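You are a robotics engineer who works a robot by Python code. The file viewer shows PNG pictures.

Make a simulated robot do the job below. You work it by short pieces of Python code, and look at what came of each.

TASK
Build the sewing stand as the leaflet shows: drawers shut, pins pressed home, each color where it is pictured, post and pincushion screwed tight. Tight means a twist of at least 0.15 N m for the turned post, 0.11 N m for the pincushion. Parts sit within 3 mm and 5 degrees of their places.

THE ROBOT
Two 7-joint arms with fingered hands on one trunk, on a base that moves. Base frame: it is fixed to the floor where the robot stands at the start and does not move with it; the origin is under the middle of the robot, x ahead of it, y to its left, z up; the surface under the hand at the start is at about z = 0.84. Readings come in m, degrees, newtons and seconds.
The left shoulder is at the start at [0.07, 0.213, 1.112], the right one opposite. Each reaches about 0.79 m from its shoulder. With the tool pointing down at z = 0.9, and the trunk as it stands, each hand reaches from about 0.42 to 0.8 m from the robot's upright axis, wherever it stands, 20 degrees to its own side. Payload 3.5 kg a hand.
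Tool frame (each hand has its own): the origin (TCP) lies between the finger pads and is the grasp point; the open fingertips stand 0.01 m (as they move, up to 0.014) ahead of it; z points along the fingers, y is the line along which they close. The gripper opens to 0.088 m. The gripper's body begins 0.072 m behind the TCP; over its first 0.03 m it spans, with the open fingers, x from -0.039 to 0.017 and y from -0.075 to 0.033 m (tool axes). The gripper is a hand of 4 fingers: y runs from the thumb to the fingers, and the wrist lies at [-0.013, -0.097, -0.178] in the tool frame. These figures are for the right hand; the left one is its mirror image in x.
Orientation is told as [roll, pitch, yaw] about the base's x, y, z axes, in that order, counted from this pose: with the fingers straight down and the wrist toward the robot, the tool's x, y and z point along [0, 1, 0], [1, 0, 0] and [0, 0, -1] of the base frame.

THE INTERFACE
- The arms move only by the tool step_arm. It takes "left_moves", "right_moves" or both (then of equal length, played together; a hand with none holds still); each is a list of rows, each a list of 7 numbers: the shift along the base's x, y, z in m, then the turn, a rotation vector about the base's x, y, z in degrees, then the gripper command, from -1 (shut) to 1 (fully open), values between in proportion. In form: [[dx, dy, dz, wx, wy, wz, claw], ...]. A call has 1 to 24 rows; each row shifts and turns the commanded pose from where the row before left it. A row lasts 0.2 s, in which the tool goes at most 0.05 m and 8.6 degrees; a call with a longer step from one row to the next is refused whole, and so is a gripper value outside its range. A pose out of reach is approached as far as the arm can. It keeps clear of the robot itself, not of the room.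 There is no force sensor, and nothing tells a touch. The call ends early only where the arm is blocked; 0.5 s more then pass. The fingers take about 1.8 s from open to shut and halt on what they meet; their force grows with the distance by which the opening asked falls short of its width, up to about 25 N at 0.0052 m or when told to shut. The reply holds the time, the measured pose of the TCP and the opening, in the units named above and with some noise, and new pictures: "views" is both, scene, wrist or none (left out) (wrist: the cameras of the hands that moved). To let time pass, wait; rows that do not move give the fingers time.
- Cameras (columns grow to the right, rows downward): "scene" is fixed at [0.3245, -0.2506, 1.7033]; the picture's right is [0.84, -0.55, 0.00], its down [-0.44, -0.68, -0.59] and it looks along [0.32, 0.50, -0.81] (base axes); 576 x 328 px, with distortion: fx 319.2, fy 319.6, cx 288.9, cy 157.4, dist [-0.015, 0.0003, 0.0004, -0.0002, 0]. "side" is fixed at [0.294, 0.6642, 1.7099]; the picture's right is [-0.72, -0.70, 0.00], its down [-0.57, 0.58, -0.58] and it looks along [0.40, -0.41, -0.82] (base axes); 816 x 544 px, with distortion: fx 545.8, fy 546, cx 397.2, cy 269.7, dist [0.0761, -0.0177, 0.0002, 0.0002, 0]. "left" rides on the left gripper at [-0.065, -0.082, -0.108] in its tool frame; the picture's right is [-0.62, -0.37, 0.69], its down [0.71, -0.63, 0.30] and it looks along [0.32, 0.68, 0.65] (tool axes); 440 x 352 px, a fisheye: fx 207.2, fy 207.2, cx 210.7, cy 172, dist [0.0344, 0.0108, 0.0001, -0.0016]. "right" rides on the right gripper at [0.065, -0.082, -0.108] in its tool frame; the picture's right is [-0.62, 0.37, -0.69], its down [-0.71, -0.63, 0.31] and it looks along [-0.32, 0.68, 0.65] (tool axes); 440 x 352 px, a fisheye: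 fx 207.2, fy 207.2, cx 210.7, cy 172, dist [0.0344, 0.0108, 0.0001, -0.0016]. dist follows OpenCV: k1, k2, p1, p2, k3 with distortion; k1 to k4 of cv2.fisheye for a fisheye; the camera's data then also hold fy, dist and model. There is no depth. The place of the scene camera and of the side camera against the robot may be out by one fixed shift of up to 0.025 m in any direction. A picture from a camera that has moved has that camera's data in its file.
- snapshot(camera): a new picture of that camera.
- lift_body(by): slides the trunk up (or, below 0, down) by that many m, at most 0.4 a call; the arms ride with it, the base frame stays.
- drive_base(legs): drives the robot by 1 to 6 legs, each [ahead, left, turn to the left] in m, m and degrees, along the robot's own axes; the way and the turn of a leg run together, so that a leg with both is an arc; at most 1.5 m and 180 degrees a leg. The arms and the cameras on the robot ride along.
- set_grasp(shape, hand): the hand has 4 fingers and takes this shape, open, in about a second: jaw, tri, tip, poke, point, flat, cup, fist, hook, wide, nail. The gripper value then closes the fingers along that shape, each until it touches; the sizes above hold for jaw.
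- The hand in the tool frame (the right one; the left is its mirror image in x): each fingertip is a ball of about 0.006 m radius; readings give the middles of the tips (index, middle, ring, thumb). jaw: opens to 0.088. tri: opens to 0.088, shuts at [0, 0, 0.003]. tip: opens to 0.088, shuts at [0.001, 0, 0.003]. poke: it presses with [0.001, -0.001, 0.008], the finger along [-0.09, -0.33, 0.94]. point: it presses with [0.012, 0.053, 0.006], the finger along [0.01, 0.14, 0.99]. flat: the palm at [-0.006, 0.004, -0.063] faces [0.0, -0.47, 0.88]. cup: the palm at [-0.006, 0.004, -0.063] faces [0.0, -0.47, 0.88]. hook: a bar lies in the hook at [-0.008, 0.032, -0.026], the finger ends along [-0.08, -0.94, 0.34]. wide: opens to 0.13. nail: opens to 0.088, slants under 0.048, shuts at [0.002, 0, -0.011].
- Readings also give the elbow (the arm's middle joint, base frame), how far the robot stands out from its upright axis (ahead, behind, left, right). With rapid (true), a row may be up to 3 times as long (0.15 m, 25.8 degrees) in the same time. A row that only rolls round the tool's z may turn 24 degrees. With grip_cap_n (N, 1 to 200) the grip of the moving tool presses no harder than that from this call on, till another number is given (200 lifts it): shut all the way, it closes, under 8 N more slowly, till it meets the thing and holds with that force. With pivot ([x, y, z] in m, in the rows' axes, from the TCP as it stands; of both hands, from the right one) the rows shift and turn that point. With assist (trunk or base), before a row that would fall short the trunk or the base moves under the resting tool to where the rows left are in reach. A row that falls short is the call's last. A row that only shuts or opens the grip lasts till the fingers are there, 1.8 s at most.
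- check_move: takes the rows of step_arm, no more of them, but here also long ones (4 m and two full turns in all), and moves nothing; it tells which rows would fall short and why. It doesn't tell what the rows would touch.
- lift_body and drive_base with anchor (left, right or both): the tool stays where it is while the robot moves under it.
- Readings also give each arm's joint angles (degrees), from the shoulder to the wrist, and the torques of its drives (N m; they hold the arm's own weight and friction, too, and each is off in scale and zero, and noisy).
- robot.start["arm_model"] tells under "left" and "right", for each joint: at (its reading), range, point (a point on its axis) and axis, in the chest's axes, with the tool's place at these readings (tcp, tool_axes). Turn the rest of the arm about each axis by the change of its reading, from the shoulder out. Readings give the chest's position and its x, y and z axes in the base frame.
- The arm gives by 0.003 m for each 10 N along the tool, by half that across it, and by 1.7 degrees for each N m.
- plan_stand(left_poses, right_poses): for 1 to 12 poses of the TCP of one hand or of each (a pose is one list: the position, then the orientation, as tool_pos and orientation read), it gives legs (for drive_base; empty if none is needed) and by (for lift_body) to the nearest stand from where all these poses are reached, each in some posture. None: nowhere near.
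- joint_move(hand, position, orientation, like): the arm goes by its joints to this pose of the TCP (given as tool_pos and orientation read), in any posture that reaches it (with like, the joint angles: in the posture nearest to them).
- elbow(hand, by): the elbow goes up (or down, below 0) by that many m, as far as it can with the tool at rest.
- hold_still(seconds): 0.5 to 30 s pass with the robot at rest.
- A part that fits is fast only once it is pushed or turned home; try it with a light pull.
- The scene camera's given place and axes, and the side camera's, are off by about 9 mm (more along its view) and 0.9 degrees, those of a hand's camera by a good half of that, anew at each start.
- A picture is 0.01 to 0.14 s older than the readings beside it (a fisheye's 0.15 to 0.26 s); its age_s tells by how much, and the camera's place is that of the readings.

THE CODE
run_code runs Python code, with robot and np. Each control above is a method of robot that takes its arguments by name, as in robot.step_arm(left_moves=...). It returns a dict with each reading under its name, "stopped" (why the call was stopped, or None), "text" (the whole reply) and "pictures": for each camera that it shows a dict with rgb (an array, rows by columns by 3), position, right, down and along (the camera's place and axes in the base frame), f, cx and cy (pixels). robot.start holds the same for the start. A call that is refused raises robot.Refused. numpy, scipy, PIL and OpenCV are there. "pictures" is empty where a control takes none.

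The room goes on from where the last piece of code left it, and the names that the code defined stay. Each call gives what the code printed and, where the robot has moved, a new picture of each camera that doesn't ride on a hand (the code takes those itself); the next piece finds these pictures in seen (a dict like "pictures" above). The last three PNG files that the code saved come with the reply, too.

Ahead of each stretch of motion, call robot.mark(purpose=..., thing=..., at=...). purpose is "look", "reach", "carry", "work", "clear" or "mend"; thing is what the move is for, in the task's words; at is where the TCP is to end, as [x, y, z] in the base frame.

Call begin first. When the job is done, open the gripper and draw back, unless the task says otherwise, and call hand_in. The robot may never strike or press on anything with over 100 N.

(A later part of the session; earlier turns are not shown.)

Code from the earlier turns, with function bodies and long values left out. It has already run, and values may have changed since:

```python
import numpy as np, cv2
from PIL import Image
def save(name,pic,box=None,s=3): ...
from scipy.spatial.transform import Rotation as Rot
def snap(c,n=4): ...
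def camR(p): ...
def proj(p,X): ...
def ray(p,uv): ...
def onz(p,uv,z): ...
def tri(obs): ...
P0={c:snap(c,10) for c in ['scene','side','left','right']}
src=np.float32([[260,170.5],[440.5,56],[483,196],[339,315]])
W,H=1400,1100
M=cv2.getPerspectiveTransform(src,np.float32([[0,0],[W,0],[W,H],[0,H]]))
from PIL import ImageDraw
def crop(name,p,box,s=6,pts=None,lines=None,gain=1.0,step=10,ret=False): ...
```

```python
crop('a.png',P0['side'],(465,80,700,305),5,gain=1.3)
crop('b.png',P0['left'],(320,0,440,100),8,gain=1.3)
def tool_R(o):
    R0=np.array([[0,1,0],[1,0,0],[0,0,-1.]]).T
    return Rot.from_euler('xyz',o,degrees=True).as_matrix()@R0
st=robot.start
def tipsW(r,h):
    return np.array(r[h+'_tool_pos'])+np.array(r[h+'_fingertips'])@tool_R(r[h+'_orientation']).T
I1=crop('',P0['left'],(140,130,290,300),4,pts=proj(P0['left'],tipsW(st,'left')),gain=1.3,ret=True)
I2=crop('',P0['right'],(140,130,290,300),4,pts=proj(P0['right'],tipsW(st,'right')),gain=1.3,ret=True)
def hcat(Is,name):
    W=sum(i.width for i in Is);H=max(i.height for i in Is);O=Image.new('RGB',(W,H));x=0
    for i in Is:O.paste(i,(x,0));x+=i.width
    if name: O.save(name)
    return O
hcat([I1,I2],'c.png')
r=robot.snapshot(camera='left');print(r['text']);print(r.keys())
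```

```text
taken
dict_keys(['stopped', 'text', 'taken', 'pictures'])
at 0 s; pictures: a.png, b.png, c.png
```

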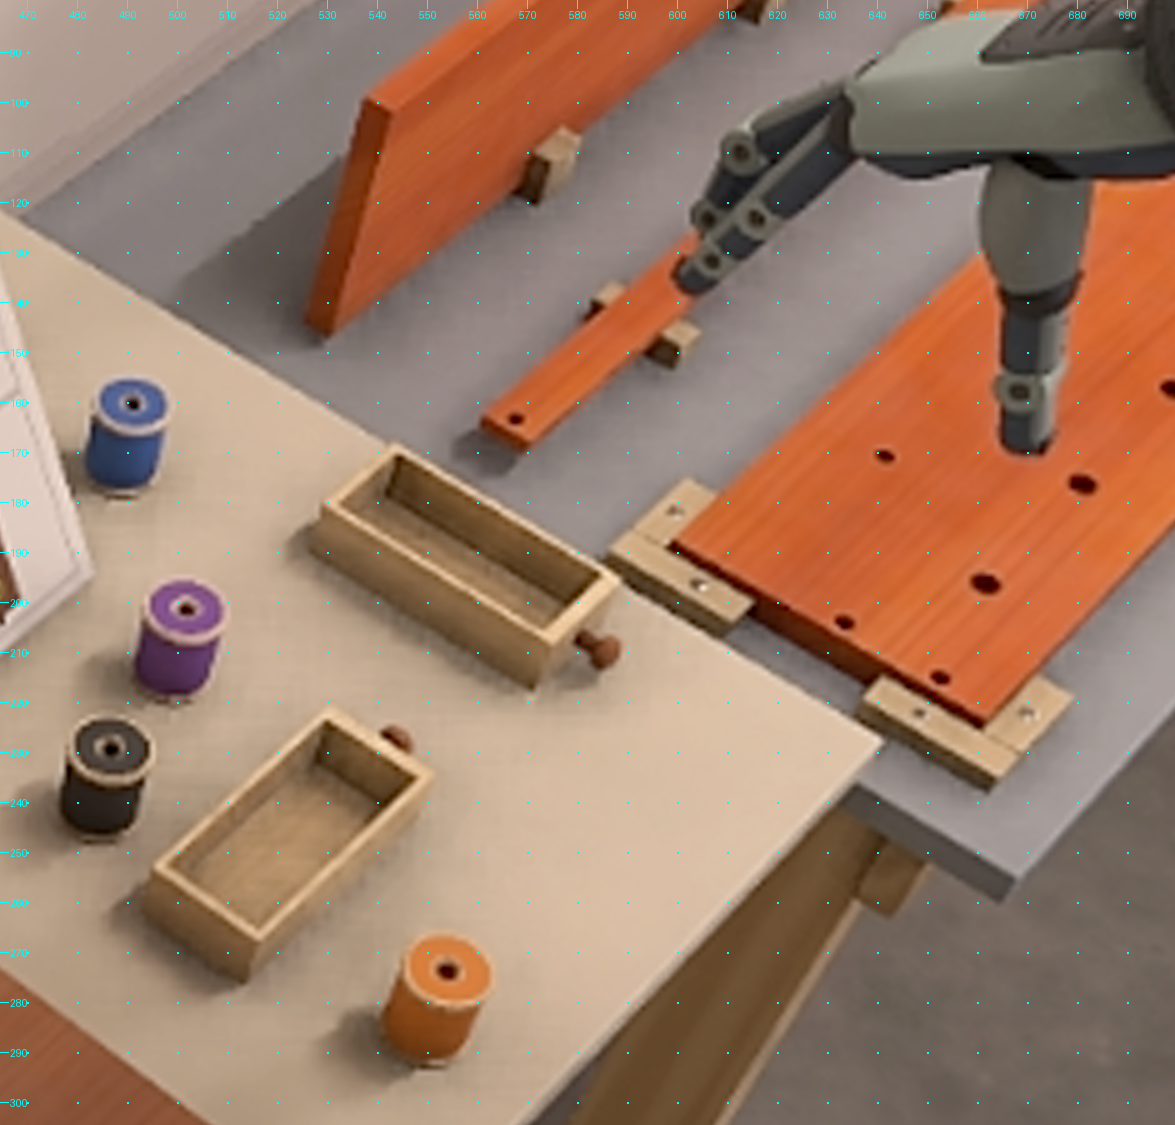

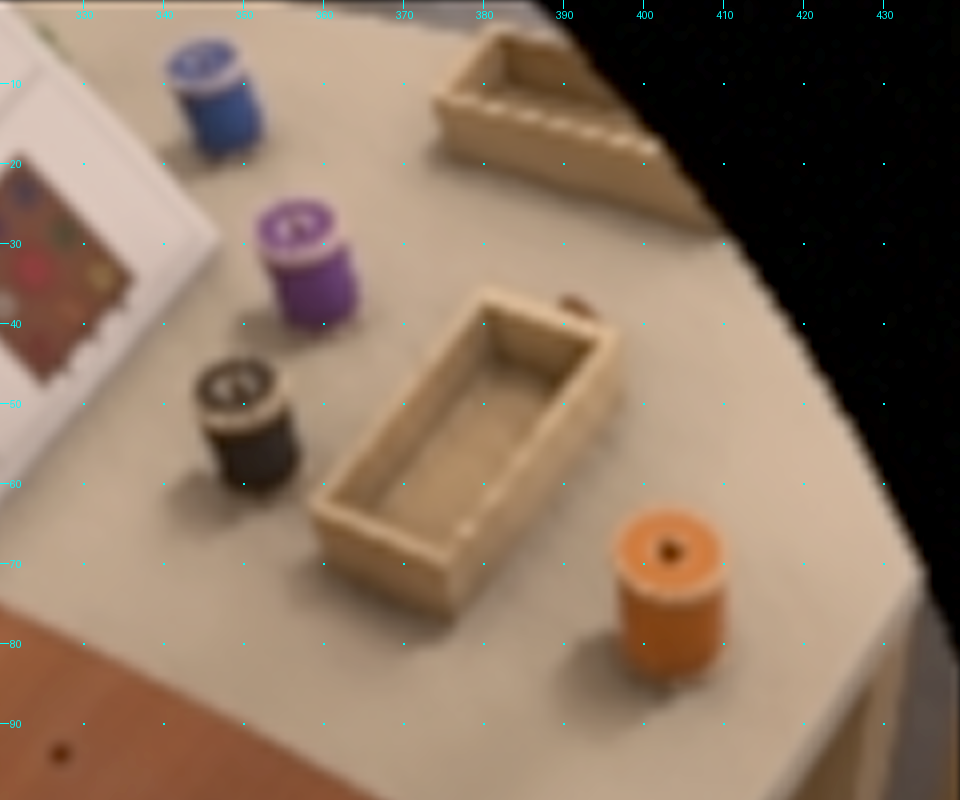

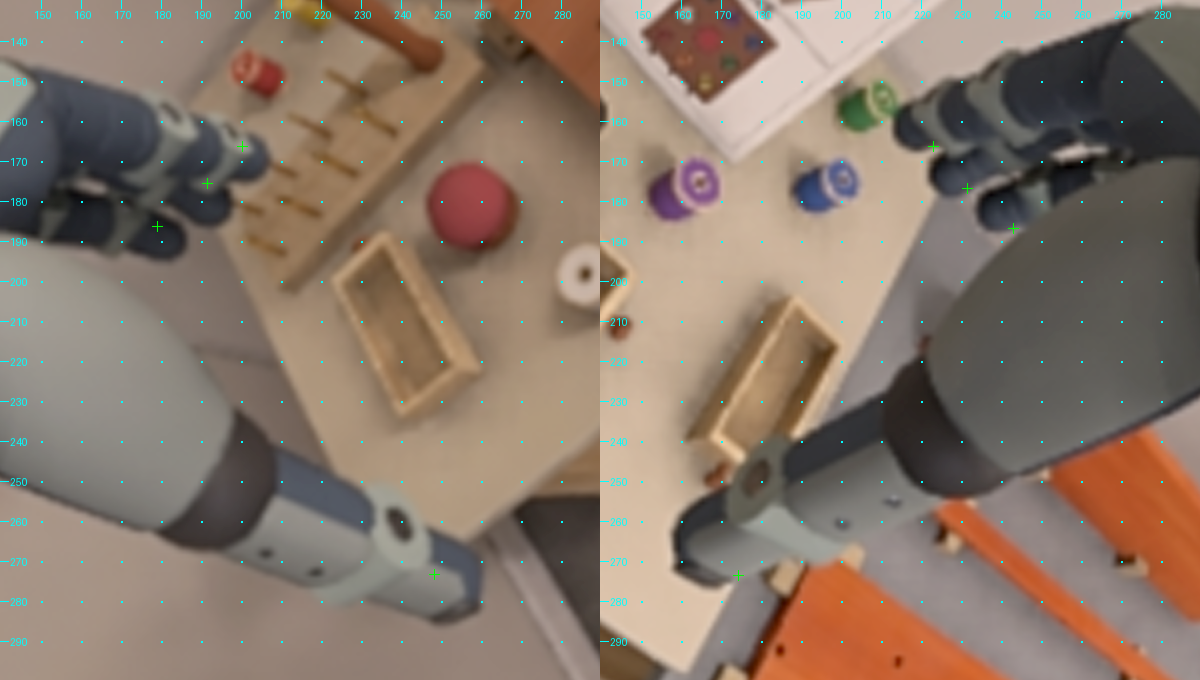

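```python
def blob(p,uv,r=3.0,it=3,ch=None):
    g=p['rgb'].astype(float); g=g.sum(2)/3 if ch is None else g[:,:,ch]
    u,v=uv
    for i in range(it):
        R=int(r+3);x0,y0=int(round(u))-R,int(round(v))-R
        if x0<0 or y0<0 or y0+2*R+1>g.shape[0] or x0+2*R+1>g.shape[1]: return np.array([u,v])
        w=g[y0:y0+2*R+1,x0:x0+2*R+1];yy,xx=np.mgrid[y0:y0+2*R+1,x0:x0+2*R+1]
        d=np.hypot(xx-u,yy-v)
        bg=np.median(w[(d>r)&(d<r+1.5)])
        k=np.clip(bg-w,0,None);k=np.clip(k-0.15*k[d<=r].max(),0,None)*np.clip(r+.5-d,0,1)
        if k.sum()==0: break
        u,v=(k*xx).sum()/k.sum(),(k*yy).sum()/k.sum()
    return np.array([u,v])
V={}   # views
OBS=[] # (view,name,uv,sigma)
def add(vn,name,uv,s=0.5):
    global OBS
    OBS=[o for o in OBS if not(o[0]==vn and o[1]==name)]
    OBS.append((vn,name,np.array(uv,float),s))
for c in P0: V[c+'0']=P0[c]
holes={'side0':dict(Hbr=(428,266.5),Hbm=(403,288),Hbl=(376.5,311),Hmr=(455.8,288),Hc=(430.7,310.5),Hml=(404,335),Hfr=(485,310.3),Hfm=(460,334.5)),
'scene0':dict(Hbl=(276,135.8),Hml=(259,144.2),Hfl=(241.2,153),Hbm=(287.3,149),Hc=(269.5,158),Hbr=(298.7,163)),
'left0':dict(Hbr=(307.5,83),Hmr=(327,93.7),Hfr=(349.6,106.6),Hbm=(290.7,102.3),Hc=(309.2,114.3),Hfm=(330.2,129.2),Hbl=(273.6,121.7),Hml=(290.2,135.4),Hfl=(309.3,152.2)),
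'right0':dict(Hbl=(63,58.8),Hml=(38.3,69.2),Hfl=(11,82.2),Hbm=(79,78),Hc=(54.7,90.2),Hfm=(27.8,105.3),Hbr=(96.2,99),Hmr=(73,112.8),Hfr=(47,130))}
for vn,d in holes.items():
    for n,uv in d.items():
        add(vn,n,blob(V[vn],uv,(4.5 if vn=='side0' else 3.5) if n=='Hc' else 2.5,ch=0),0.15)
sp={'side0':dict(Sblue=(491,160),Spurple=(501.7,201.2),Sblack=(486.7,229.2),Sorange=(554,273.6),Swhite=(400.2,420.7),Syellow=(243.2,296),Sred=(210.5,325.4)),
'scene0':dict(Sblue=(392.6,228.4),Spurple=(349.5,222.8),Sblack=(325.5,206),Sorange=(281,235),Swhite=(220.2,138.8),Syellow=(302.5,93.3),Sred=(289.7,83),Sgreen=(413.5,210.6)),
'left0':dict(Sblue=(345,7),Spurple=(356.6,28),Sblack=(349.2,48.3),Sorange=(403.3,68.6),Swhite=(286,198)),
'right0':dict(Sblue=(200.3,174.4),Spurple=(164.5,175),Sblack=(135.7,157.6),Sorange=(90.2,208.1),Syellow=(92.7,15.8),Sgreen=(210.2,154.3))}
for vn,d in sp.items():
    for n,uv in d.items(): add(vn,n,uv,0.35)
oth={'side0':dict(Cbr=(427.2,245.3),Cbl=(347.3,312),Cfr=(512.7,309.5),Cfl=(433.6,387.5),
  A1=(543.6,168),A2=(588.6,194.8),A3=(574.6,208),A4=(528.4,181),Ak=(585.2,209.6),
  B1=(530.5,221),B2=(551.4,233.6),B3=(516,268),B4=(494.6,253.4),
  D1=(302,406.8),D2=(347,462),D3=(320.6,486.4),D4=(274.8,428.8),Dk=(284.8,414.6),
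  Tfr=(641.5,227.6),
  Q1=(214,387.5),Q2=(237,369.7),Q3=(259,352.3),Q4=(279.7,335.8),Q5=(232,407.5),Q6=(254.7,388.6),Q7=(276.6,370.7),Q8=(297.7,353.2),
  q1=(221.4,399.2),q2=(242.6,381.7),q3=(263.3,365),q4=(283.4,348.7),q5=(238.2,418.7),q6=(260,400.4),q7=(280.8,382.8),q8=(301,366),
  Pt=(306,296),K1=(343.5,343),K2=(235.8,436),K3=(204.3,400.5)),
'scene0':dict(Cbl=(279,124.4),Cfl=(227,150.3),Cbr=(315,166.3),
  A1=(372.2,253.3),A2=(385,268.5),A3=(352,294.7),A4=(339,277.6),Ak=(340.5,289.6),
  B1=(308,208.5),B2=(331.8,239.6),B3=(316.6,249.8),B4=(293.8,217.7),Bk=(326.2,250.2),
  D1=(242.6,110.3),D2=(214.6,122),D3=(208.4,113),D4=(235.8,101.8),
  Q1=(255.8,80.2),Q2=(261.5,86),Q3=(267.2,91.8),Q5=(245.4,84.6),Q6=(250.8,90.8),Q7=(256.3,97.2),Q8=(262,103.6),
  q1=(256.6,88.8),q2=(262,95),q3=(267.7,101.6),q5=(246.3,93),q6=(251.7,99.8),q7=(257.2,106.2),q8=(262.8,113),
  Pt=(274.6,91.5),K2=(240,92.6)),
'left0':dict(Cbr=(307.3,69.2),Cbl=(257.3,125.6),Cfr=(371.6,102.3),
  B1=(380.3,35.6),B2=(397,41),B3=(376,70.3),B4=(358.2,63.3),
  D1=(236,187.4),D2=(256.6,219.5),D3=(240,233.6),D4=(222.2,199),Pt=(216,122),K1=(260.6,145.6),
  q8=(238.4,162.6),q7=(228.6,173),q6=(219.4,183.3),q5=(210.4,192.6),q4=(231.4,153.2),q3=(222.3,163.3),q2=(213.6,173.2),q1=(205.2,182.6)),
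'right0':dict(Cbl=(67.3,44.6),Cbr=(116.5,103.6),Cfr=(45,155),
  B1=(113.8,162.4),B2=(148,197.8),B3=(136.4,214.6),B4=(97.5,177.5),Bk=(144.4,211.4),A1=(188.4,203.3),A2=(199.6,216.2))}
# fix corner naming of drawers by geometry later
for vn,d in oth.items():
    for n,uv in d.items(): add(vn,n,uv,0.6)
for n in sorted(set(o[1] for o in OBS)):
    ob=[(V[o[0]],o[2]) for o in OBS if o[1]==n]
    if len(ob)>1:
        X,e=tri(ob);print(n,np.round(X,4),[o[0] for o in OBS if o[1]==n],[list(x) for x in e])
print([np.round(robot.snapshot(camera='left')['pictures']['left']['position'],5) for i in range(4)])
```

```text
p.float64(-6.2)], [np.float64(-8.9), np.float64(5.8)], [np.float64(-8.7), np.float64(-6.2)], [np.float64(-3.8), np.float64(8.6)]]
B3 [ 0.5967 -0.0173  0.748 ] ['side0', 'scene0', 'left0', 'right0'] [[np.float64(0.6), np.float64(-5.8)], [np.float64(5.3), np.float64(2.1)], [np.float64(8.1), np.float64(-2.7)], [np.float64(-12.0), np.float64(-10.4)]]
B4 [0.5753 0.0846 0.8652] ['side0', 'scene0', 'left0', 'right0'] [[np.float64(9.4), np.float64(10.0)], [np.float64(4.5), np.float64(-5.0)], [np.float64(7.4), np.float64(2.3)], [np.float64(7.2), np.float64(-9.4)]]
Bk [ 0.5779 -0.0458  0.8509] ['scene0', 'right0'] [[np.float64(-0.5), np.float64(0.7)], [np.float64(0.4), np.float64(-0.9)]]
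Cbl [0.6937 0.3803 0.8953] ['side0', 'scene0', 'left0', 'right0'] [[np.float64(-1.0), np.float64(1.7)], [np.float64(-0.4), np.float64(0.6)], [np.float64(-0.2), np.float64(-1.6)], [np.float64(0.1), np.float64(-0.2)]]
Cbr [0.6947 0.1757 0.8926] ['side0', 'scene0', 'left0', 'right0'] [[np.float64(-1.3), np.float64(1.8)], [np.float64(-1.0), np.float64(0.6)], [np.float64(-0.7), np.float64(-1.5)], [np.float64(0.9), np.float64(0.5)]]
Cfl [0.4963 0.3761 0.8978] ['side0', 'scene0'] [[np.float64(-0.6), np.float64(-0.6)], [np.float64(-0.4), np.float64(0.2)]]
Cfr [0.4911 0.1773 0.8948] ['side0', 'left0', 'right0'] [[np.float64(-0.3), np.float64(2.6)], [np.float64(0.2), np.float64(-2.0)], [np.float64(0.3), np.float64(-0.3)]]
D1 [0.6324 0.5391 0.8627] ['side0', 'scene0', 'left0'] [[np.float64(-1.5), np.float64(2.0)], [np.float64(-0.9), np.float64(0.4)], [np.float64(0.1), np.float64(-2.3)]]
D2 [0.5205 0.5444 0.8588] ['side0', 'scene0', 'left0'] [[np.float64(-1.5), np.float64(0.2)], [np.float64(-1.3), np.float64(0.9)], [np.float64(-0.6), np.float64(-1.7)]]
D3 [0.5204 0.5968 0.863 ] ['side0', 'scene0', 'left0'] [[np.float64(-1.8), np.float64(1.6)], [np.float64(-1.4), np.float64(0.2)], [np.float64(0.5), np.float64(-2.6)]]
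D4 [0.6333 0.5906 0.8667] ['side0', 'scene0', 'left0'] [[np.float64(-0.9), np.float64(1.9)], [np.float64(-0.6), np.float64(-0.3)], [np.float64(0.7), np.float64(-1.7)]]
Hbl [0.659  0.3443 0.8944] ['side0', 'scene0', 'left0', 'right0'] [[np.float64(-1.2), np.float64(2.1)], [np.float64(-0.7), np.float64(0.3)], [np.float64(0.2), np.float64(-1.8)], [np.float64(0.6), np.float64(-0.2)]]
Hbm [0.6598 0.278  0.8937] ['side0', 'scene0', 'left0', 'right0'] [[np.float64(-1.4), np.float64(1.9)], [np.float64(-0.8), np.float64(0.4)], [np.float64(0.1), np.float64(-1.7)], [np.float64(0.8), np.float64(-0.1)]]
Hbr [0.6592 0.2119 0.894 ] ['side0', 'scene0', 'left0', 'right0'] [[np.float64(-1.3), np.float64(1.9)], [np.float64(-0.8), np.float64(0.6)], [np.float64(-0.2), np.float64(-1.7)], [np.float64(0.8), np.float64(-0.1)]]
Hc [0.5927 0.2781 0.894 ] ['side0', 'scene0', 'left0', 'right0'] [[np.float64(-1.4), np.float64(2.0)], [np.float64(-1.0), np.float64(0.6)], [np.float64(-0.2), np.float64(-2.1)], [np.float64(0.8), np.float64(-0.1)]]
Hfl [0.5294 0.3488 0.8869] ['scene0', 'left0', 'right0'] [[np.float64(-1.0), np.float64(0.6)], [np.float64(-1.1), np.float64(-0.4)], [np.float64(0.9), np.float64(0.1)]]
Hfm [0.5242 0.2786 0.8959] ['side0', 'left0', 'right0'] [[np.float64(-0.5), np.float64(2.4)], [np.float64(0.1), np.float64(-2.1)], [np.float64(-0.1), np.float64(-0.1)]]
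Hfr [0.524  0.2127 0.896 ] ['side0', 'left0', 'right0'] [[np.float64(-0.4), np.float64(2.4)], [np.float64(-0.0), np.float64(-2.0)], [np.float64(0.0), np.float64(0.0)]]
Hml [0.5931 0.3443 0.8939] ['side0', 'scene0', 'left0', 'right0'] [[np.float64(-1.5), np.float64(2.1)], [np.float64(-1.1), np.float64(0.5)], [np.float64(0.1), np.float64(-2.2)], [np.float64(0.9), np.float64(-0.2)]]
Hmr [0.5905 0.2126 0.8952] ['side0', 'left0', 'right0'] [[np.float64(-0.6), np.float64(2.4)], [np.float64(0.1), np.float64(-1.8)], [np.float64(0.1), np.float64(-0.1)]]
K1 [0.6668 0.415  0.8624] ['side0', 'left0'] [[np.float64(-0.1), np.float64(2.3)], [np.float64(-0.2), np.float64(-1.4)]]
K2 [0.6748 0.6355 0.8554] ['side0', 'scene0'] [[np.float64(-0.3), np.float64(-0.4)], [np.float64(-0.2), np.float64(0.1)]]
Pt [0.7157 0.4383 0.9891] ['side0', 'scene0', 'left0'] [[np.float64(-1.3), np.float64(1.5)], [np.float64(-0.5), np.float64(0.3)], [np.float64(0.0), np.float64(-1.6)]]
Q1 [0.7394 0.6156 0.9019] ['side0', 'scene0'] [[np.float64(0.2), np.float64(0.2)], [np.float64(0.1), np.float64(-0.1)]]
Q2 [0.739  0.5735 0.9033] ['side0', 'scene0'] [[np.float64(-0.3), np.float64(-0.3)], [np.float64(-0.1), np.float64(0.1)]]
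Q3 [0.738  0.5313 0.9064] ['side0', 'scene0'] [[np.float64(-0.6), np.float64(-0.7)], [np.float64(-0.3), np.float64(0.3)]]
Q5 [0.6938 0.6154 0.9014] ['side0', 'scene0'] [[np.float64(-0.1), np.float64(-0.1)], [np.float64(-0.1), np.float64(0.0)]]
Q6 [0.6935 0.5733 0.9024] ['side0', 'scene0'] [[np.float64(-0.2), np.float64(-0.2)], [np.float64(-0.1), np.float64(0.1)]]
Q7 [0.6926 0.5313 0.9037] ['side0', 'scene0'] [[np.float64(-0.4), np.float64(-0.4)], [np.float64(-0.2), np.float64(0.2)]]
Q8 [0.6916 0.489  0.9064] ['side0', 'scene0'] [[np.float64(-0.6), np.float64(-0.6)], [np.float64(-0.3), np.float64(0.3)]]
Sblack [0.6468 0.0536 0.8743] ['side0', 'scene0', 'left0', 'right0'] [[np.float64(-1.2), np.float64(1.8)], [np.float64(-0.7), np.float64(1.1)], [np.float64(-0.6), np.float64(-1.7)], [np.float64(0.3), np.float64(-0.4)]]
Sblue [ 0.7619 -0.1039  0.8754] ['side0', 'scene0', 'left0', 'right0'] [[np.float64(-0.7), np.float64(1.3)], [np.float64(-0.2), np.float64(0.9)], [np.float64(-0.5), np.float64(-1.1)], [np.float64(-0.0), np.float64(-0.3)]]
Sgreen [ 0.8522 -0.0961  0.8748] ['scene0', 'right0'] [[np.float64(-0.1), np.float64(0.5)], [np.float64(0.1), np.float64(-0.5)]]
Sorange [0.4909 0.0501 0.8745] ['side0', 'scene0', 'left0', 'right0'] [[np.float64(-1.1), np.float64(1.8)], [np.float64(-1.2), np.float64(1.1)], [np.float64(-0.7), np.float64(-2.0)], [np.float64(0.8), np.float64(-0.5)]]
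Spurple [ 0.6718 -0.0253  0.8747] ['side0', 'scene0', 'left0', 'right0'] [[np.float64(-1.2), np.float64(1.5)], [np.float64(-0.6), np.float64(1.1)], [np.float64(-0.6), np.float64(-1.5)], [np.float64(0.1), np.float64(-0.2)]]
Sred [0.8516 0.5531 0.8801] ['side0', 'scene0'] [[np.float64(-0.1), np.float64(-0.1)], [np.float64(-0.0), np.float64(0.0)]]
Swhite [0.5004 0.4493 0.8768] ['side0', 'scene0', 'left0'] [[np.float64(-1.5), np.float64(1.9)], [np.float64(-1.2), np.float64(0.5)], [np.float64(-0.1), np.float64(-2.9)]]
Syellow [0.8597 0.4794 0.8776] ['side0', 'scene0', 'right0'] [[np.float64(0.1), np.float64(1.3)], [np.float64(-0.3), np.float64(0.4)], [np.float64(1.2), np.float64(-0.5)]]
q1 [0.7378 0.6197 0.857 ] ['side0', 'scene0', 'left0'] [[np.float64(-1.2), np.float64(2.1)], [np.float64(-0.6), np.float64(-0.1)], [np.float64(0.5), np.float64(-1.7)]]
q2 [0.7383 0.578  0.8561] ['side0', 'scene0', 'left0'] [[np.float64(-1.1), np.float64(2.0)], [np.float64(-0.5), np.float64(-0.0)], [np.float64(0.4), np.float64(-1.6)]]
q3 [0.7388 0.5357 0.8552] ['side0', 'scene0', 'left0'] [[np.float64(-1.2), np.float64(1.8)], [np.float64(-0.5), np.float64(-0.0)], [np.float64(0.4), np.float64(-1.5)]]
q4 [0.7335 0.4935 0.8606] ['side0', 'left0'] [[np.float64(-0.1), np.float64(2.3)], [np.float64(-0.2), np.float64(-1.3)]]
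q5 [0.6919 0.62   0.8574] ['side0', 'scene0', 'left0'] [[np.float64(-1.3), np.float64(1.9)], [np.float64(-0.7), np.float64(-0.0)], [np.float64(0.5), np.float64(-1.7)]]
q6 [0.6923 0.5781 0.8553] ['side0', 'scene0', 'left0'] [[np.float64(-1.4), np.float64(2.1)], [np.float64(-0.7), np.float64(-0.1)], [np.float64(0.6), np.float64(-1.9)]]
q7 [0.6923 0.5358 0.8557] ['side0', 'scene0', 'left0'] [[np.float64(-1.4), np.float64(1.8)], [np.float64(-0.7), np.float64(0.0)], [np.float64(0.5), np.float64(-1.8)]]
q8 [0.6917 0.4933 0.8556] ['side0', 'scene0', 'left0'] [[np.float64(-1.5), np.float64(1.8)], [np.float64(-0.7), np.float64(0.2)], [np.float64(0.3), np.float64(-1.9)]]
[array([0.2982, 0.3753, 1.2881]), array([0.2982, 0.3753, 1.2881]), array([0.2982, 0.3753, 1.2881]), array([0.2982, 0.3753, 1.2881])]
at 0 s; pictures: none, as the robot has not moved
```

```python
np.set_printoptions(suppress=True,precision=4,linewidth=160)
for n,uv in dict(B1=(331.8,239.6),B2=(316.6,249.8),B3=(293.8,217.7),B4=(308,208.5)).items(): add('scene0',n,uv,.6)
for n,uv in dict(B1=(148,197.8),B2=(136.4,214.6),B3=(97.5,177.5),B4=(113.8,162.4)).items(): add('right0',n,uv,.6)
KNOWN=[] # (view, world point, uv, sigma)
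for uv,X in zip([(200.5,168.6),(191.5,180.5),(180.5,188.5),(251.5,277)],tipsW(st,'left')): KNOWN.append(('left0',X,np.array(uv),1.5))
for uv,X in zip([(219,161.5),(227.5,173),(239.5,182),(166,267)],tipsW(st,'right')): KNOWN.append(('right0',X,np.array(uv),1.5))
tr_=tipsW(st,'right');tl_=tipsW(st,'left')
KNOWN+= [('side0',tr_[0],np.array([603,134.5]),1.2),('side0',tr_[3],np.array([669.6,166]),1.2),('side0',tl_[2],np.array([436,371.5]),1.5),
 ('scene0',tr_[2],np.array([308,196.5]),1.),('scene0',tr_[3],np.array([256.5,214.5]),1.)]
for k in KNOWN: print(k[0],proj(V[k[0]],k[1])[0],k[2])
CAL={c:np.zeros(6) for c in ['scene','side','left','right']}
VD={}
def apply(p,d):
    q=dict(p);R=camR(p)
    q['position']=p['position']+R.T@d[:3]
    R2=(R.T@Rot.from_rotvec(d[3:]).as_matrix()).T
    q['right'],q['down'],q['along']=R2
    return q
def cal(p,vn=None):
    q=apply(p,CAL[p['cam']])
    if vn in VD: q=apply(q,VD[vn])
    return q
def cv(vn): return cal(V[vn],vn)
PT={}
def extra(X):
    r=[]
    top=[n for n in X if n[0] in 'HC']
    zm=np.mean([X[n][2] for n in top])
    r+=[(X[n][2]-zm)/(0.0001 if n[0]=='H' else 0.0005) for n in top]
    ex=(X['Hbl']+X['Hbm']+X['Hbr']-X['Hfl']-X['Hfm']-X['Hfr'])/6
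    ey=np.array([-ex[1],ex[0],0])
    for a,i in zip('fmb',(-1,0,1)):
        for b,j in zip('rml',(-1,0,1)):
            if i or j: r+=list((X['H'+a+b]-X['Hc']-i*ex-j*ey)[:2]/0.0002)
    for grp,s in ((['Sblue','Spurple','Sblack','Sorange','Swhite','Syellow','Sred','Sgreen'],.0003),([a+b for a in 'ABD' for b in '1234'],.0005),(['q%d'%i for i in range(1,9)],.0005),(['Q%d'%i for i in range(1,9)],.0005)):
        g=[n for n in grp if n in X];zm=np.mean([X[n][2] for n in g]);r+=[(X[n][2]-zm)/s for n in g]
    return r
def BA(verbose=True,sp=0.0004,sr=0.0015):
    names=[n for n in sorted(set(o[1] for o in OBS)) if sum(o[1]==n for o in OBS)>1]
    cams=list(CAL);hv=[v for v in V if V[v]['cam'] in('left','right') and any(o[0]==v for o in OBS)]
    for n in names:
        if n not in PT: PT[n]=tri([(cv(o[0]),o[2]) for o in OBS if o[1]==n])[0]
    x0=np.concatenate([CAL[c] for c in cams]+[VD.get(v,np.zeros(6)) for v in hv]+[PT[n] for n in names])
    ni={n:i for i,n in enumerate(names)}
    byv={v:[o for o in OBS if o[0]==v and o[1] in ni] for v in V}
    pre={v:(np.array([ni[o[1]] for o in ob],int),np.array([o[2] for o in ob]).reshape(-1,2),np.array([o[3] for o in ob]),[k for k in KNOWN if k[0]==v]) for v,ob in byv.items()}
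    o1=24;o2=o1+6*len(hv)
    cache={}
    def resv(v,x):
        idx,uv,s,kn=pre[v]
        c=cams.index(V[v]['cam']);dc=x[6*c:6*c+6]
        dv=x[o1+6*hv.index(v):o1+6*hv.index(v)+6] if v in hv else None
        Xs=x[o2:].reshape(-1,3)[idx]
        key=dc.tobytes()+(dv.tobytes() if dv is not None else b'')+Xs.tobytes()
        if v in cache and cache[v][0]==key: return cache[v][1]
        q0=apply(V[v],dc);q=apply(q0,dv) if dv is not None else q0
        r=[((proj(q,Xs)-uv)/s[:,None]).ravel()] if len(idx) else []
        for k in kn: r.append((proj(q0,k[1])[0]-k[2])/k[3])
        r=np.concatenate(r) if r else np.zeros(0)
        cache[v]=(key,r);return r
    def f(x):
        r=[resv(v,x) for v in V]
        for i,c in enumerate(cams):
            r.append(x[6*i:6*i+6]/(np.array([.014]*3+[.012]*3) if c in('scene','side') else np.array([.003]*3+[.007]*3)))
        for i,v in enumerate(hv): r.append(x[o1+6*i:o1+6*i+6]/np.array([sp]*3+[sr]*3))
        r.append(np.array(extra(dict(zip(names,x[o2:].reshape(-1,3))))))
        return np.concatenate(r)
    x=x0.copy()
    for it in range(5):
        r=f(x);J=np.empty((len(r),len(x)))
        for j in range(len(x)):
            xx=x.copy();xx[j]+=1e-6;J[:,j]=(f(xx)-r)/1e-6
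        w=1/np.sqrt(np.maximum(1,np.abs(r)/2)) if it>0 else np.ones(len(r))
        Jw=J*w[:,None];H=Jw.T@Jw;dx=-np.linalg.solve(H,Jw.T@(r*w));x+=dx
        if np.abs(dx).max()<2e-5 and it>0: break
    C=np.linalg.inv(H);sd=np.sqrt(np.diag(C))
    for i,c in enumerate(cams): CAL[c]=x[6*i:6*i+6].copy()
    for i,v in enumerate(hv): VD[v]=x[o1+6*i:o1+6*i+6].copy()
    for n,X in zip(names,x[o2:].reshape(-1,3)): PT[n]=X.copy()
    r=f(x)
    print('rms',np.sqrt(np.mean(r**2)).round(2),'Hc',PT['Hc'],'sd mm',1000*sd[o2+3*ni['Hc']:o2+3*ni['Hc']+3])
    if verbose:
        for i,c in enumerate(cams): print(c,(CAL[c][:3]*1000).round(1),np.degrees(CAL[c][3:]).round(2),'sd',(sd[6*i:6*i+3]*1000).round(1),np.degrees(sd[6*i+3:6*i+6]).round(2))
    for o in OBS:
        if o[1] in ni:
            e=proj(cv(o[0]),PT[o[1]])[0]-o[2]
            if np.abs(e).max()>3*o[3]: print('  out',o[0],o[1],e.round(1))
BA()
for n in PT: print(n,PT[n])
for k in KNOWN: print(k[0],(proj(cv(k[0]),k[1])[0]-k[2]).round(1))
```

```text
left0 [200.2526 166.3065] [200.5 168.6]
left0 [191.4319 175.5966] [191.5 180.5]
left0 [178.9417 186.1319] [180.5 188.5]
left0 [248.2167 273.1874] [251.5 277. ]
right0 [223.1141 166.2127] [219.  161.5]
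right0 [231.5605 176.6336] [227.5 173. ]
right0 [242.8789 186.8677] [239.5 182. ]
right0 [174.2232 273.3898] [166 267]
side0 [607.1575 135.338 ] [603.  134.5]
side0 [673.3818 166.6384] [669.6 166. ]
side0 [437.8964 376.2118] [436.  371.5]
scene0 [304.5136 197.9748] [308.  196.5]
scene0 [252.445  215.4464] [256.5 214.5]
rms 4.99 Hc [0.5873 0.2764 0.8983] sd mm [1.2863 0.7258 1.6465]
scene [ -6.8  -2.5 -11.3] [-0.31  0.01  0.14] sd [2.7 2.5 2.9] [0.16 0.19 0.15]
side [-3.6  5.4 -2. ] [ 0.12  0.39 -0.11] sd [2.3 2.1 2.4] [0.14 0.16 0.13]
left [-2.4 -3.3 -2.5] [ 0.09  0.49 -0.07] sd [0.7 0.8 1.1] [0.17 0.15 0.13]
right [ 4.9  3.8 -2.5] [ 0.05 -0.32  0.08] sd [0.7 0.8 1.1] [0.16 0.16 0.13]
  out side0 A1 [-12.8  11.9]
  out side0 A2 [-39.1 -22.8]
  out side0 A3 [  2.9 -11.3]
  out side0 A4 [8.5 4.6]
  out scene0 A2 [-4.3  3.9]
  out scene0 A3 [ -0.6 -10.3]
  out scene0 A4 [ 27.3 -20.6]
  out right0 A2 [-1.6  4. ]
A1 [ 0.6645 -0.1289  0.867 ]
A2 [ 0.65   -0.1761  0.8667]
A3 [ 0.567  -0.1572  0.8661]
A4 [ 0.6456 -0.1245  0.8665]
Ak [ 0.5395 -0.1503  0.853 ]
B1 [ 0.597  -0.0348  0.8667]
B2 [ 0.5471 -0.0361  0.8667]
B3 [0.5461 0.0779 0.8666]
B4 [0.5976 0.0783 0.8665]
Bk [ 0.5704 -0.0481  0.8562]
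Cbl [0.6885 0.3784 0.8983]
Cbr [0.6879 0.1742 0.8982]
Cfl [0.4897 0.3776 0.8983]
Cfr [0.4876 0.1751 0.8983]
D1 [0.6263 0.5366 0.8665]
D2 [0.513  0.5431 0.8662]
D3 [0.5147 0.5947 0.8665]
D4 [0.6294 0.5887 0.8667]
Hbl [0.6536 0.3423 0.8983]
Hbm [0.6536 0.2761 0.8983]
Hbr [0.6532 0.21   0.8983]
Hc [0.5873 0.2764 0.8983]
Hfl [0.5215 0.3428 0.8983]
Hfm [0.5211 0.2766 0.8983]
Hfr [0.5209 0.2104 0.8983]
Hml [0.5875 0.3425 0.8983]
Hmr [0.587  0.2103 0.8983]
K1 [0.666  0.4118 0.8597]
K2 [0.6678 0.636  0.857 ]
Pt [0.7097 0.437  0.9919]
Q1 [0.7325 0.6164 0.9048]
Q2 [0.732  0.5744 0.9048]
Q3 [0.7317 0.5322 0.9049]
Q5 [0.6864 0.6162 0.9048]
Q6 [0.6863 0.5744 0.9048]
Q7 [0.6858 0.5324 0.9048]
Q8 [0.6856 0.49   0.9049]
Sblack [0.6405 0.0518 0.8794]
Sblue [ 0.7558 -0.1059  0.8795]
Sgreen [ 0.8443 -0.0985  0.8794]
Sorange [0.4853 0.0482 0.8794]
Spurple [ 0.6655 -0.027   0.8795]
Sred [0.8456 0.5535 0.8795]
Swhite [0.4952 0.4476 0.8795]
Syellow [0.8543 0.4789 0.8795]
q1 [0.7325 0.6168 0.8589]
q2 [0.7326 0.5753 0.8589]
q3 [0.7324 0.5332 0.8588]
q4 [0.7322 0.4907 0.8588]
q5 [0.6868 0.6174 0.8589]
q6 [0.6863 0.5753 0.8589]
q7 [0.6863 0.5332 0.8589]
q8 [0.6856 0.4908 0.8589]
left0 [0.6 2. ]
left0 [ 0.8 -0.9]
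left0 [-0.6  1.4]
left0 [-2.5 -0.8]
right0 [-0.4  0.6]
right0 [-0.3 -0.5]
right0 [-1.   0.7]
right0 [ 2.  -1.3]
side0 [ 1.9 -0.6]
side0 [ 0.9 -0.9]
side0 [1.2 0.3]
scene0 [-0.3  0.2]
scene0 [ 0.4 -0.5]
at 0 s; pictures: none, as the robot has not moved
```

```python
for n,uv in dict(A4=(372.2,253.3),A1=(385,268.5),A2=(352,294.7),A3=(339,277.6)).items(): add('scene0',n,uv,.6)
OBS=[o for o in OBS if not(o[0]=='right0' and o[1]=='A2')]
add('right0','A4',(188.4,203.3),.6);add('right0','A1',(199.6,216.2),.6)
for n in ['A1','A2','A3','A4']: PT.pop(n)
BA()
for n in PT:
    if n[0] in 'ABDHC': print(n,PT[n])
S=cv('side0');L=cv('left0')
def vert(p,uv,X):
    # height at which ray passes the vertical through X
    v=ray(p,uv);o=p['position'];t=((X[:2]-o[:2])@v[:2])/(v[:2]@v[:2]);Y=o+t*v;return Y[2].round(4),np.linalg.norm(Y[:2]-X[:2]).round(4)
print('A3 bottom',vert(S,(571,217),PT['A3']),'B3',vert(S,(513.2,276),PT['B3']),'D3',vert(S,(322,490.3),PT['D3']))
print('Cfl: slab bottom',vert(S,(433.5,395.5),PT['Cfl']),'lower plate top',vert(S,(433.3,402),PT['Cfl']))
print('table corner',onz(S,(641.5,227.6),.84), onz(S,(130,354),.84))
print('cleat',tri([(S,(433.5,418.5)),(L,(315.8,193.4))]),tri([(S,(523,326.3)),(L,(386,115.6)),(cv('right0'),(42.5,178.5))]))
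print('screws',tri([(S,(443.6,401)),(L,(323.3,180.8))]),tri([(S,(509,333.6)),(L,(375,122.7)),(cv('right0'),(35.5,163.8))]))
print('cushion',tri([(S,(343.5,397)),(L,(257,181.4)),(cv('scene0'),(241.3,123.3))]))
print('leaflet',tri([(S,(260,170.5)),(L,(180.5,62.5)),(cv('scene0'),(329,57))]),tri([(S,(440.5,56)),(cv('scene0'),(436,147)),(cv('right0'),(263,101))]),tri([(S,(483,194.5)),(cv('scene0'),(367,223)),(cv('right0'),(173,170))]),onz(S,(339,315),.84))
crop('a.png',P0['left'],(295,90,395,205),10,gain=1.8)
```

```text
rms 0.49 Hc [0.5872 0.2763 0.8983] sd mm [1.2616 0.7235 1.6227]
scene [ -6.8  -2.7 -11.7] [-0.32  0.01  0.13] sd [2.7 2.5 2.8] [0.15 0.18 0.15]
side [-4.   5.4 -1.9] [ 0.12  0.42 -0.09] sd [2.2 2.1 2.4] [0.13 0.16 0.13]
left [-2.4 -3.2 -2.5] [ 0.1   0.5  -0.07] sd [0.7 0.8 1.1] [0.17 0.15 0.13]
right [ 4.9  3.8 -2.5] [ 0.07 -0.31  0.05] sd [0.7 0.8 1.1] [0.16 0.16 0.13]
Ak [ 0.5393 -0.1505  0.853 ]
B1 [ 0.597  -0.035   0.8666]
B2 [ 0.5471 -0.0363  0.8666]
B3 [0.5461 0.0777 0.8664]
B4 [0.5976 0.0782 0.8664]
Bk [ 0.5705 -0.0482  0.8561]
Cbl [0.6884 0.3783 0.8984]
Cbr [0.6878 0.1741 0.8982]
Cfl [0.4897 0.3776 0.8984]
Cfr [0.4875 0.1751 0.8983]
D1 [0.6264 0.5365 0.8664]
D2 [0.5131 0.5431 0.8661]
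D3 [0.5148 0.5947 0.8664]
D4 [0.6295 0.5886 0.8666]
Hbl [0.6536 0.3423 0.8983]
Hbm [0.6536 0.276  0.8983]
Hbr [0.6532 0.2099 0.8983]
Hc [0.5872 0.2763 0.8983]
Hfl [0.5214 0.3427 0.8983]
Hfm [0.521  0.2765 0.8983]
Hfr [0.5208 0.2104 0.8983]
Hml [0.5874 0.3425 0.8983]
Hmr [0.5869 0.2102 0.8983]
A1 [ 0.6654 -0.1758  0.8665]
A2 [ 0.5529 -0.1774  0.8664]
A3 [ 0.5524 -0.1265  0.8664]
A4 [ 0.6665 -0.1253  0.8663]
A3 bottom (np.float64(0.8389), np.float64(0.0006)) B3 (np.float64(0.8397), np.float64(0.0011)) D3 (np.float64(0.8441), np.float64(0.0001))
Cfl: slab bottom (np.float64(0.8677), np.float64(0.0016)) lower plate top (np.float64(0.841), np.float64(0.0029))
table corner [ 0.4348 -0.1999  0.84  ] [0.9226 0.6746 0.84  ]
cleat (array([0.4691, 0.3958, 0.8391]), [array([-0.1, -0.2]), array([0. , 0.1])]) (array([0.4666, 0.1568, 0.8425]), [array([-0. ,  0.1]), array([ 0.1, -0.1]), array([ 0., -0.])])
screws (array([0.4754, 0.3642, 0.8453]), [array([-0., -0.]), array([0., 0.])]) (array([0.4749, 0.188 , 0.8457]), [array([-0. , -0.1]), array([0.1, 0.1]), array([ 0., -0.])])
cushion (array([0.5905, 0.4802, 0.8681]), [array([-0.1,  0.1]), array([-0.6, -0.3]), array([-0.2,  0.4])])
leaflet (array([0.872 , 0.3735, 1.1006]), [array([-0.2,  1. ]), array([-0.3, -0.5]), array([0.1, 0.2])]) (array([ 0.8738, -0.0476,  1.1022]), [array([-0.8, -1. ]), array([-0.9,  0. ]), array([0.1, 0.8])]) (array([ 0.7232, -0.0456,  0.8433]), [array([-0.3, -0.4]), array([-0.1, -0.1]), array([-0.2,  0.3])]) [0.7229 0.3726 0.84  ]
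at 0 s; pictures: a.png
```

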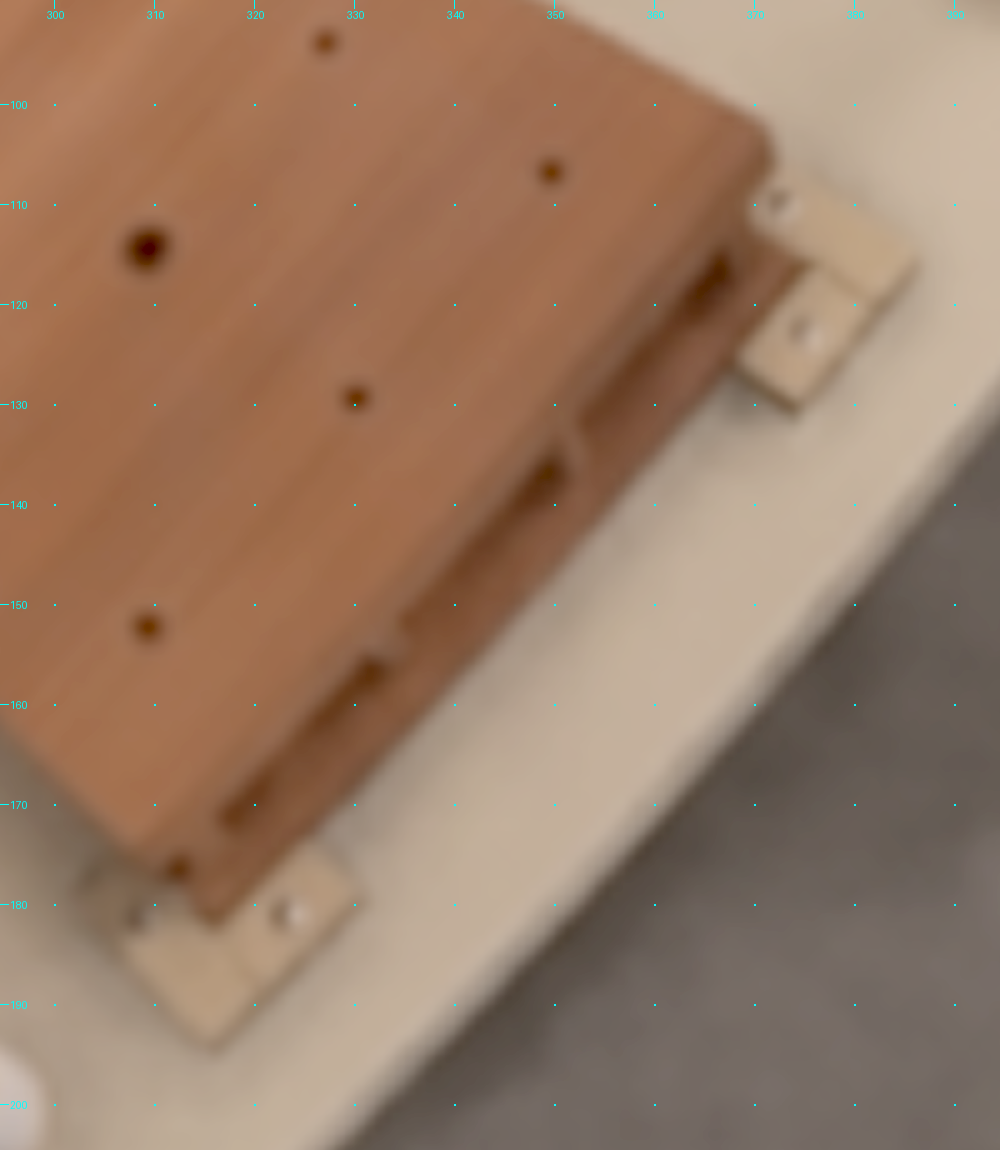

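```python
AM=robot.start['arm_model']
def rodr(a,t):
    K=np.array([[0,-a[2],a[1]],[a[2],0,-a[0]],[-a[1],a[0],0]]);return np.eye(3)+np.sin(t)*K+(1-np.cos(t))*K@K
ARM={}
for h in AM:
    m=AM[h];ax=np.array(m['axis']);ax/=np.linalg.norm(ax,axis=1)[:,None]
    u,s,vt=np.linalg.svd(np.array(m['tool_axes']).T)
    ARM[h]=dict(at=np.radians(m['at']),lo=np.radians(np.array(m['range'])[:,0]),hi=np.radians(np.array(m['range'])[:,1]),pt=np.array(m['point']),ax=ax,tcp=np.array(m['tcp']),R=u@vt)
def fk(h,q):
    m=ARM[h];R=np.eye(3);t=np.zeros(3);ps=[];axs=[]
    for i in range(7):
        ps.append(R@m['pt'][i]+t);axs.append(R@m['ax'][i])
        Ri=rodr(m['ax'][i],q[i]-m['at'][i]);t=t+R@(m['pt'][i]-Ri@m['pt'][i]);R=R@Ri
    return R@m['tcp']+t,R@m['R'],np.array(ps),np.array(axs)
def ik(h,p,Rt,q0,it=60,mar=np.radians(2)):
    m=ARM[h];q=np.array(q0,float);mid=(m['lo']+m['hi'])/2;rg=(m['hi']-m['lo'])/2
    for k in range(it):
        x,R,ps,axs=fk(h,q)
        e=np.r_[p-x,0.25*Rot.from_matrix(Rt@R.T).as_rotvec()]
        if np.linalg.norm(e)<2e-4 and k>3: break
        J=np.r_[np.cross(axs,x-ps).T,0.25*axs.T]
        g=-0.1*((q-mid)/rg)**7
        act=np.ones(7)
        for _ in range(3):
            Ja=J*act;Ji=Ja.T@np.linalg.inv(Ja@Ja.T+1e-4*np.eye(6))
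            dq=Ji@e+(np.eye(7)-Ji@Ja)@(g*act)*(k<it-15)
            dq*=act
            bad=((q<=m['lo']+mar+1e-6)&(dq<0))|((q>=m['hi']-mar-1e-6)&(dq>0))
            if not bad.any(): break
            act=act*(~bad)
        n=np.abs(dq).max()
        if n>0.3: dq*=0.3/n
        q=np.clip(q+dq,m['lo']+mar,m['hi']-mar)
    return q,np.linalg.norm(e)
def yawrange(h,p,chest=(0.002,0.002,1.113),head=0,y0=0,q0=None):
    Rz=Rot.from_euler('z',head,degrees=True).as_matrix()
    pc=Rz.T@(np.array(p)-chest);out=[]
    qs,e=ik(h,pc,Rz.T@tool_R([0,0,y0]),ARM[h]['at'] if q0 is None else q0,100)
    if e>1e-3: return None
    for sgn in(-1,1):
        q=qs;y=y0
        while abs(y)<270:
            q2,e=ik(h,pc,Rz.T@tool_R([0,0,y+10*sgn]),q,30)
            if e>1e-3: break
            q=q2;y+=10*sgn
        out.append(y)
    return out,np.degrees(qs).round()
for h,p in [('right',(0.58,-0.151,0.86)),('right',(0.572,0.0,0.86)),('left',(0.572,0.0,0.86)),('right',(0.39,0.22,0.87)),('right',(0.39,0.276,0.87)),('right',(0.47,0.276,0.87)),('left',(0.39,0.22,0.87)),('left',(0.39,0.33,0.87)),('left',(0.6,0.565,0.86)),('left',(0.587,0.276,1.0)),('right',(0.587,0.276,1.0))]:
    print(h,p,yawrange(h,p),yawrange(h,p,y0=50 if h=='right' else -50))
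for rel in [(0.35,0.2),(0.45,0.2),(0.55,0.2),(0.45,0.05),(0.55,0.05),(0.45,0.35),(0.55,0.35)]:
    print(rel,[ (yawrange('left',(rel[0],rel[1],z)) or [None])[0] for z in (0.72,0.86,0.93,1.02,1.1)])
```

```text
right (0.58, -0.151, 0.86) ([-80, 130], array([120.,  20.,  38.,  98.,  37.,  13., -16.])) ([-80, 130], array([115.,  32.,  39.,  87.,  15., -16., -74.]))
right (0.572, 0.0, 0.86) ([-40, 120], array([117.,  -5.,  44.,  86.,  44.,   7.,   2.])) ([-40, 120], array([113.,  11.,  43.,  84.,  16.,  -8., -57.]))
left (0.572, 0.0, 0.86) ([-120, 40], array([127., -20.,  21.,  89.,  21.,  -1.,  20.])) ([-120, 40], array([123., -20.,  -6.,  82., -34.,  -3., -18.]))
right (0.39, 0.22, 0.87) None ([30, 120], array([118., -21.,  62.,  91.,  35.,   9., -23.]))
right (0.39, 0.276, 0.87) None None
right (0.47, 0.276, 0.87) None None
left (0.39, 0.22, 0.87) None ([-190, -20], array([132.,  -3., -38., 131., -64.,   5., -71.]))
left (0.39, 0.33, 0.87) ([-190, 230], array([132.,  -0., -48., 137., -55.,  26., -37.])) ([-190, 230], array([132.,  15., -47., 118., -64., -10., -77.]))
left (0.6, 0.565, 0.86) ([-10, 90], array([ 97.,  42., -18.,  26., -42., -29.,  -5.])) None
left (0.587, 0.276, 1.0) ([-110, 140], array([137., -15., -40.,  95., -42.,  -6.,  12.])) ([-110, 140], array([130.,  10., -32.,  68., -66., -27., -25.]))
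right (0.587, 0.276, 1.0) None None
(0.35, 0.2) [[-190, 210], None, None, None, None]
(0.45, 0.2) [[-210, 230], [-200, 220], [-200, 220], None, None]
(0.55, 0.2) [[-120, 130], [-240, 110], [-240, 100], [-150, 90], [-130, 80]]
(0.45, 0.05) [[-240, 70], [-210, 80], [-220, 80], [-240, 70], None]
(0.55, 0.05) [[-120, 50], [-150, 60], [-160, 60], [-150, 50], [-130, 50]]
(0.45, 0.35) [[-220, 260], [-200, 250], [-200, 240], [-210, 250], [-220, 200]]
(0.55, 0.35) [[-90, 140], [-130, 170], [-130, 170], [-120, 160], [-100, 140]]
at 0 s; pictures: none, as the robot has not moved
```

```python
print('left wall base',onz(L,(268,270),0),onz(L,(312,350),0),onz(S,(190,528),0))
print('leg',onz(L,(323,248),0),onz(cv('right0'),(93,272),0))
print('table edge',onz(S,(348,543),.84),onz(S,(560,320),.84))
print('table far',onz(cv('scene0'),(455,231),.84),onz(cv('scene0'),(291,68),.84))
def path_ok(h,poses,base,q0=None,dz=0,n=8):
    chest=np.array([base[0]+.002,base[1]+.002,1.113+dz]);q=ARM[h]['at'] if q0 is None else np.radians(q0);res=[]
    prev=None
    for ps in poses:
        ps=np.array(ps,float)
        if len(ps)==4: ps=np.r_[ps[:3],0,0,ps[3]]
        seq=[ps] if prev is None else [prev+(ps-prev)*t for t in np.linspace(0,1,n+1)[1:]]
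        em=0
        for s in seq:
            q,e=ik(h,s[:3]-chest,tool_R(s[3:]),q,60);em=max(em,e)
        res.append((round(em*1000,1),np.degrees(q).round().astype(int).tolist()));prev=ps
    return res
for base in [(0.0,0.17),(0.04,0.17),(0.04,0.22)]:
    print(base)
    for r_ in path_ok('right',[(0.461+base[0],base[1],1.17,0),(0.58,-0.151,0.95,90),(0.58,-0.151,0.855,90),(0.39,0.22,0.865,90),(0.47,0.22,0.865,90),(0.572,0,0.95,180),(0.572,0,0.855,180),(0.39,0.276,0.865,90),(0.47,0.276,0.865,90)],base): print('  R',r_)
    for r_ in path_ok('left',[(0.38+base[0],.44+base[1],1.18,0),(0.6,0.565,0.95,90),(0.6,0.565,0.855,90),(0.39,0.333,0.92,-90),(0.39,0.333,0.865,-90),(0.47,0.333,0.865,-90),(0.709,0.437,0.99,0)],base): print('  L',r_)
```

```text
left wall base [0.6003 0.9999 0.    ] [0.0022 1.0202 0.    ] [0.9246 0.8405 0.    ]
leg [0.4928 0.6172 0.    ] [ 0.4384 -0.2391  0.    ]
table edge [0.4364 0.6148 0.84  ] [0.4273 0.0975 0.84  ]
table far [ 0.9227 -0.2053  0.84  ] [0.9275 0.6689 0.84  ]
(0.0, 0.17)
  R (np.float64(0.0), [158, 4, 62, 93, 63, -30, -2])
  R (np.float64(0.0), [114, 32, 29, 46, 20, -81, -123])
  R (np.float64(0.0), [102, 33, 31, 44, 9, -74, -119])
  R (np.float64(0.0), [115, 16, 53, 111, 17, -9, -82])
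  R (np.float64(0.0), [111, 12, 52, 92, 16, -23, -87])
  R (np.float64(12.9), [105, -3, 6, 27, -3, -113, -170])
  R (np.float64(13.4), [95, -4, 5, 25, -4, -105, -170])
  R (np.float64(0.1), [113, 7, 56, 104, 17, -9, -77])
  R (np.float64(0.0), [109, 4, 55, 84, 18, -23, -83])
  L (np.float64(0.0), [167, -1, -71, 100, -65, -36, -10])
  L (np.float64(0.0), [117, -12, -40, 66, -6, -52, 86])
  L (np.float64(0.0), [107, -9, -34, 64, 3, -46, 86])
  L (np.float64(0.1), [140, -4, -26, 119, -62, -25, -82])
  L (np.float64(0.0), [133, 3, -19, 118, -51, -20, -89])
  L (np.float64(0.0), [127, 8, -11, 97, -47, -30, -79])
  L (np.float64(0.0), [123, 7, -2, 55, -3, -31, -6])
(0.04, 0.17)
  R (np.float64(0.0), [158, 4, 62, 93, 63, -30, -2])
  R (np.float64(0.0), [123, 39, 29, 63, 29, -71, -129])
  R (np.float64(0.0), [111, 40, 28, 63, 15, -64, -125])
  R (np.float64(0.0), [115, 17, 55, 120, 18, -2, -79])
  R (np.float64(0.0), [112, 15, 54, 102, 18, -16, -85])
  R (np.float64(0.1), [113, 1, 10, 45, -21, -106, -151])
  R (np.float64(0.1), [98, 1, 9, 36, -35, -102, -141])
  R (np.float64(0.0), [129, -8, 37, 113, -9, -3, -62])
  R (np.float64(0.0), [120, -2, 40, 95, -2, -17, -69])
  L (np.float64(0.0), [167, -1, -71, 100, -65, -36, -10])
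  L (np.float64(0.0), [124, -14, -35, 81, 0, -45, 81])
  L (np.float64(0.0), [115, -9, -25, 78, 13, -36, 79])
  L (np.float64(0.0), [147, 1, -22, 130, -51, -24, -91])
  L (np.float64(0.0), [137, 4, -19, 128, -47, -17, -97])
  L (np.float64(0.0), [132, 8, -12, 109, -45, -25, -85])
  L (np.float64(0.0), [132, 7, -5, 72, -4, -23, -5])
(0.04, 0.22)
  R (np.float64(0.0), [158, 4, 62, 93, 63, -30, -2])
  R (np.float64(0.0), [120, 39, 24, 53, 28, -80, -134])
  R (np.float64(0.0), [108, 41, 25, 53, 12, -73, -127])
  R (np.float64(0.0), [119, 25, 48, 125, 15, -4, -84])
  R (np.float64(0.0), [116, 22, 48, 107, 15, -17, -89])
  R (np.float64(0.1), [114, 5, 5, 46, -25, -107, -154])
  R (np.float64(0.1), [99, 6, 5, 36, -38, -102, -143])
  R (np.float64(0.0), [133, -5, 27, 119, -18, -2, -66])
  R (np.float64(0.0), [125, 1, 30, 102, -11, -16, -70])
  L (np.float64(0.0), [167, -1, -71, 100, -65, -36, -10])
  L (np.float64(0.0), [128, -16, -23, 83, 13, -47, 78])
  L (np.float64(0.0), [117, -9, -12, 79, 28, -37, 75])
  L (np.float64(0.0), [150, 9, -3, 131, -33, -20, -86])
  L (np.float64(0.0), [139, 10, -2, 130, -32, -12, -92])
  L (np.float64(0.0), [132, 11, 2, 110, -31, -23, -85])
  L (np.float64(0.0), [132, 7, 8, 74, 10, -22, -10])
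at 0 s; pictures: none, as the robot has not moved
```

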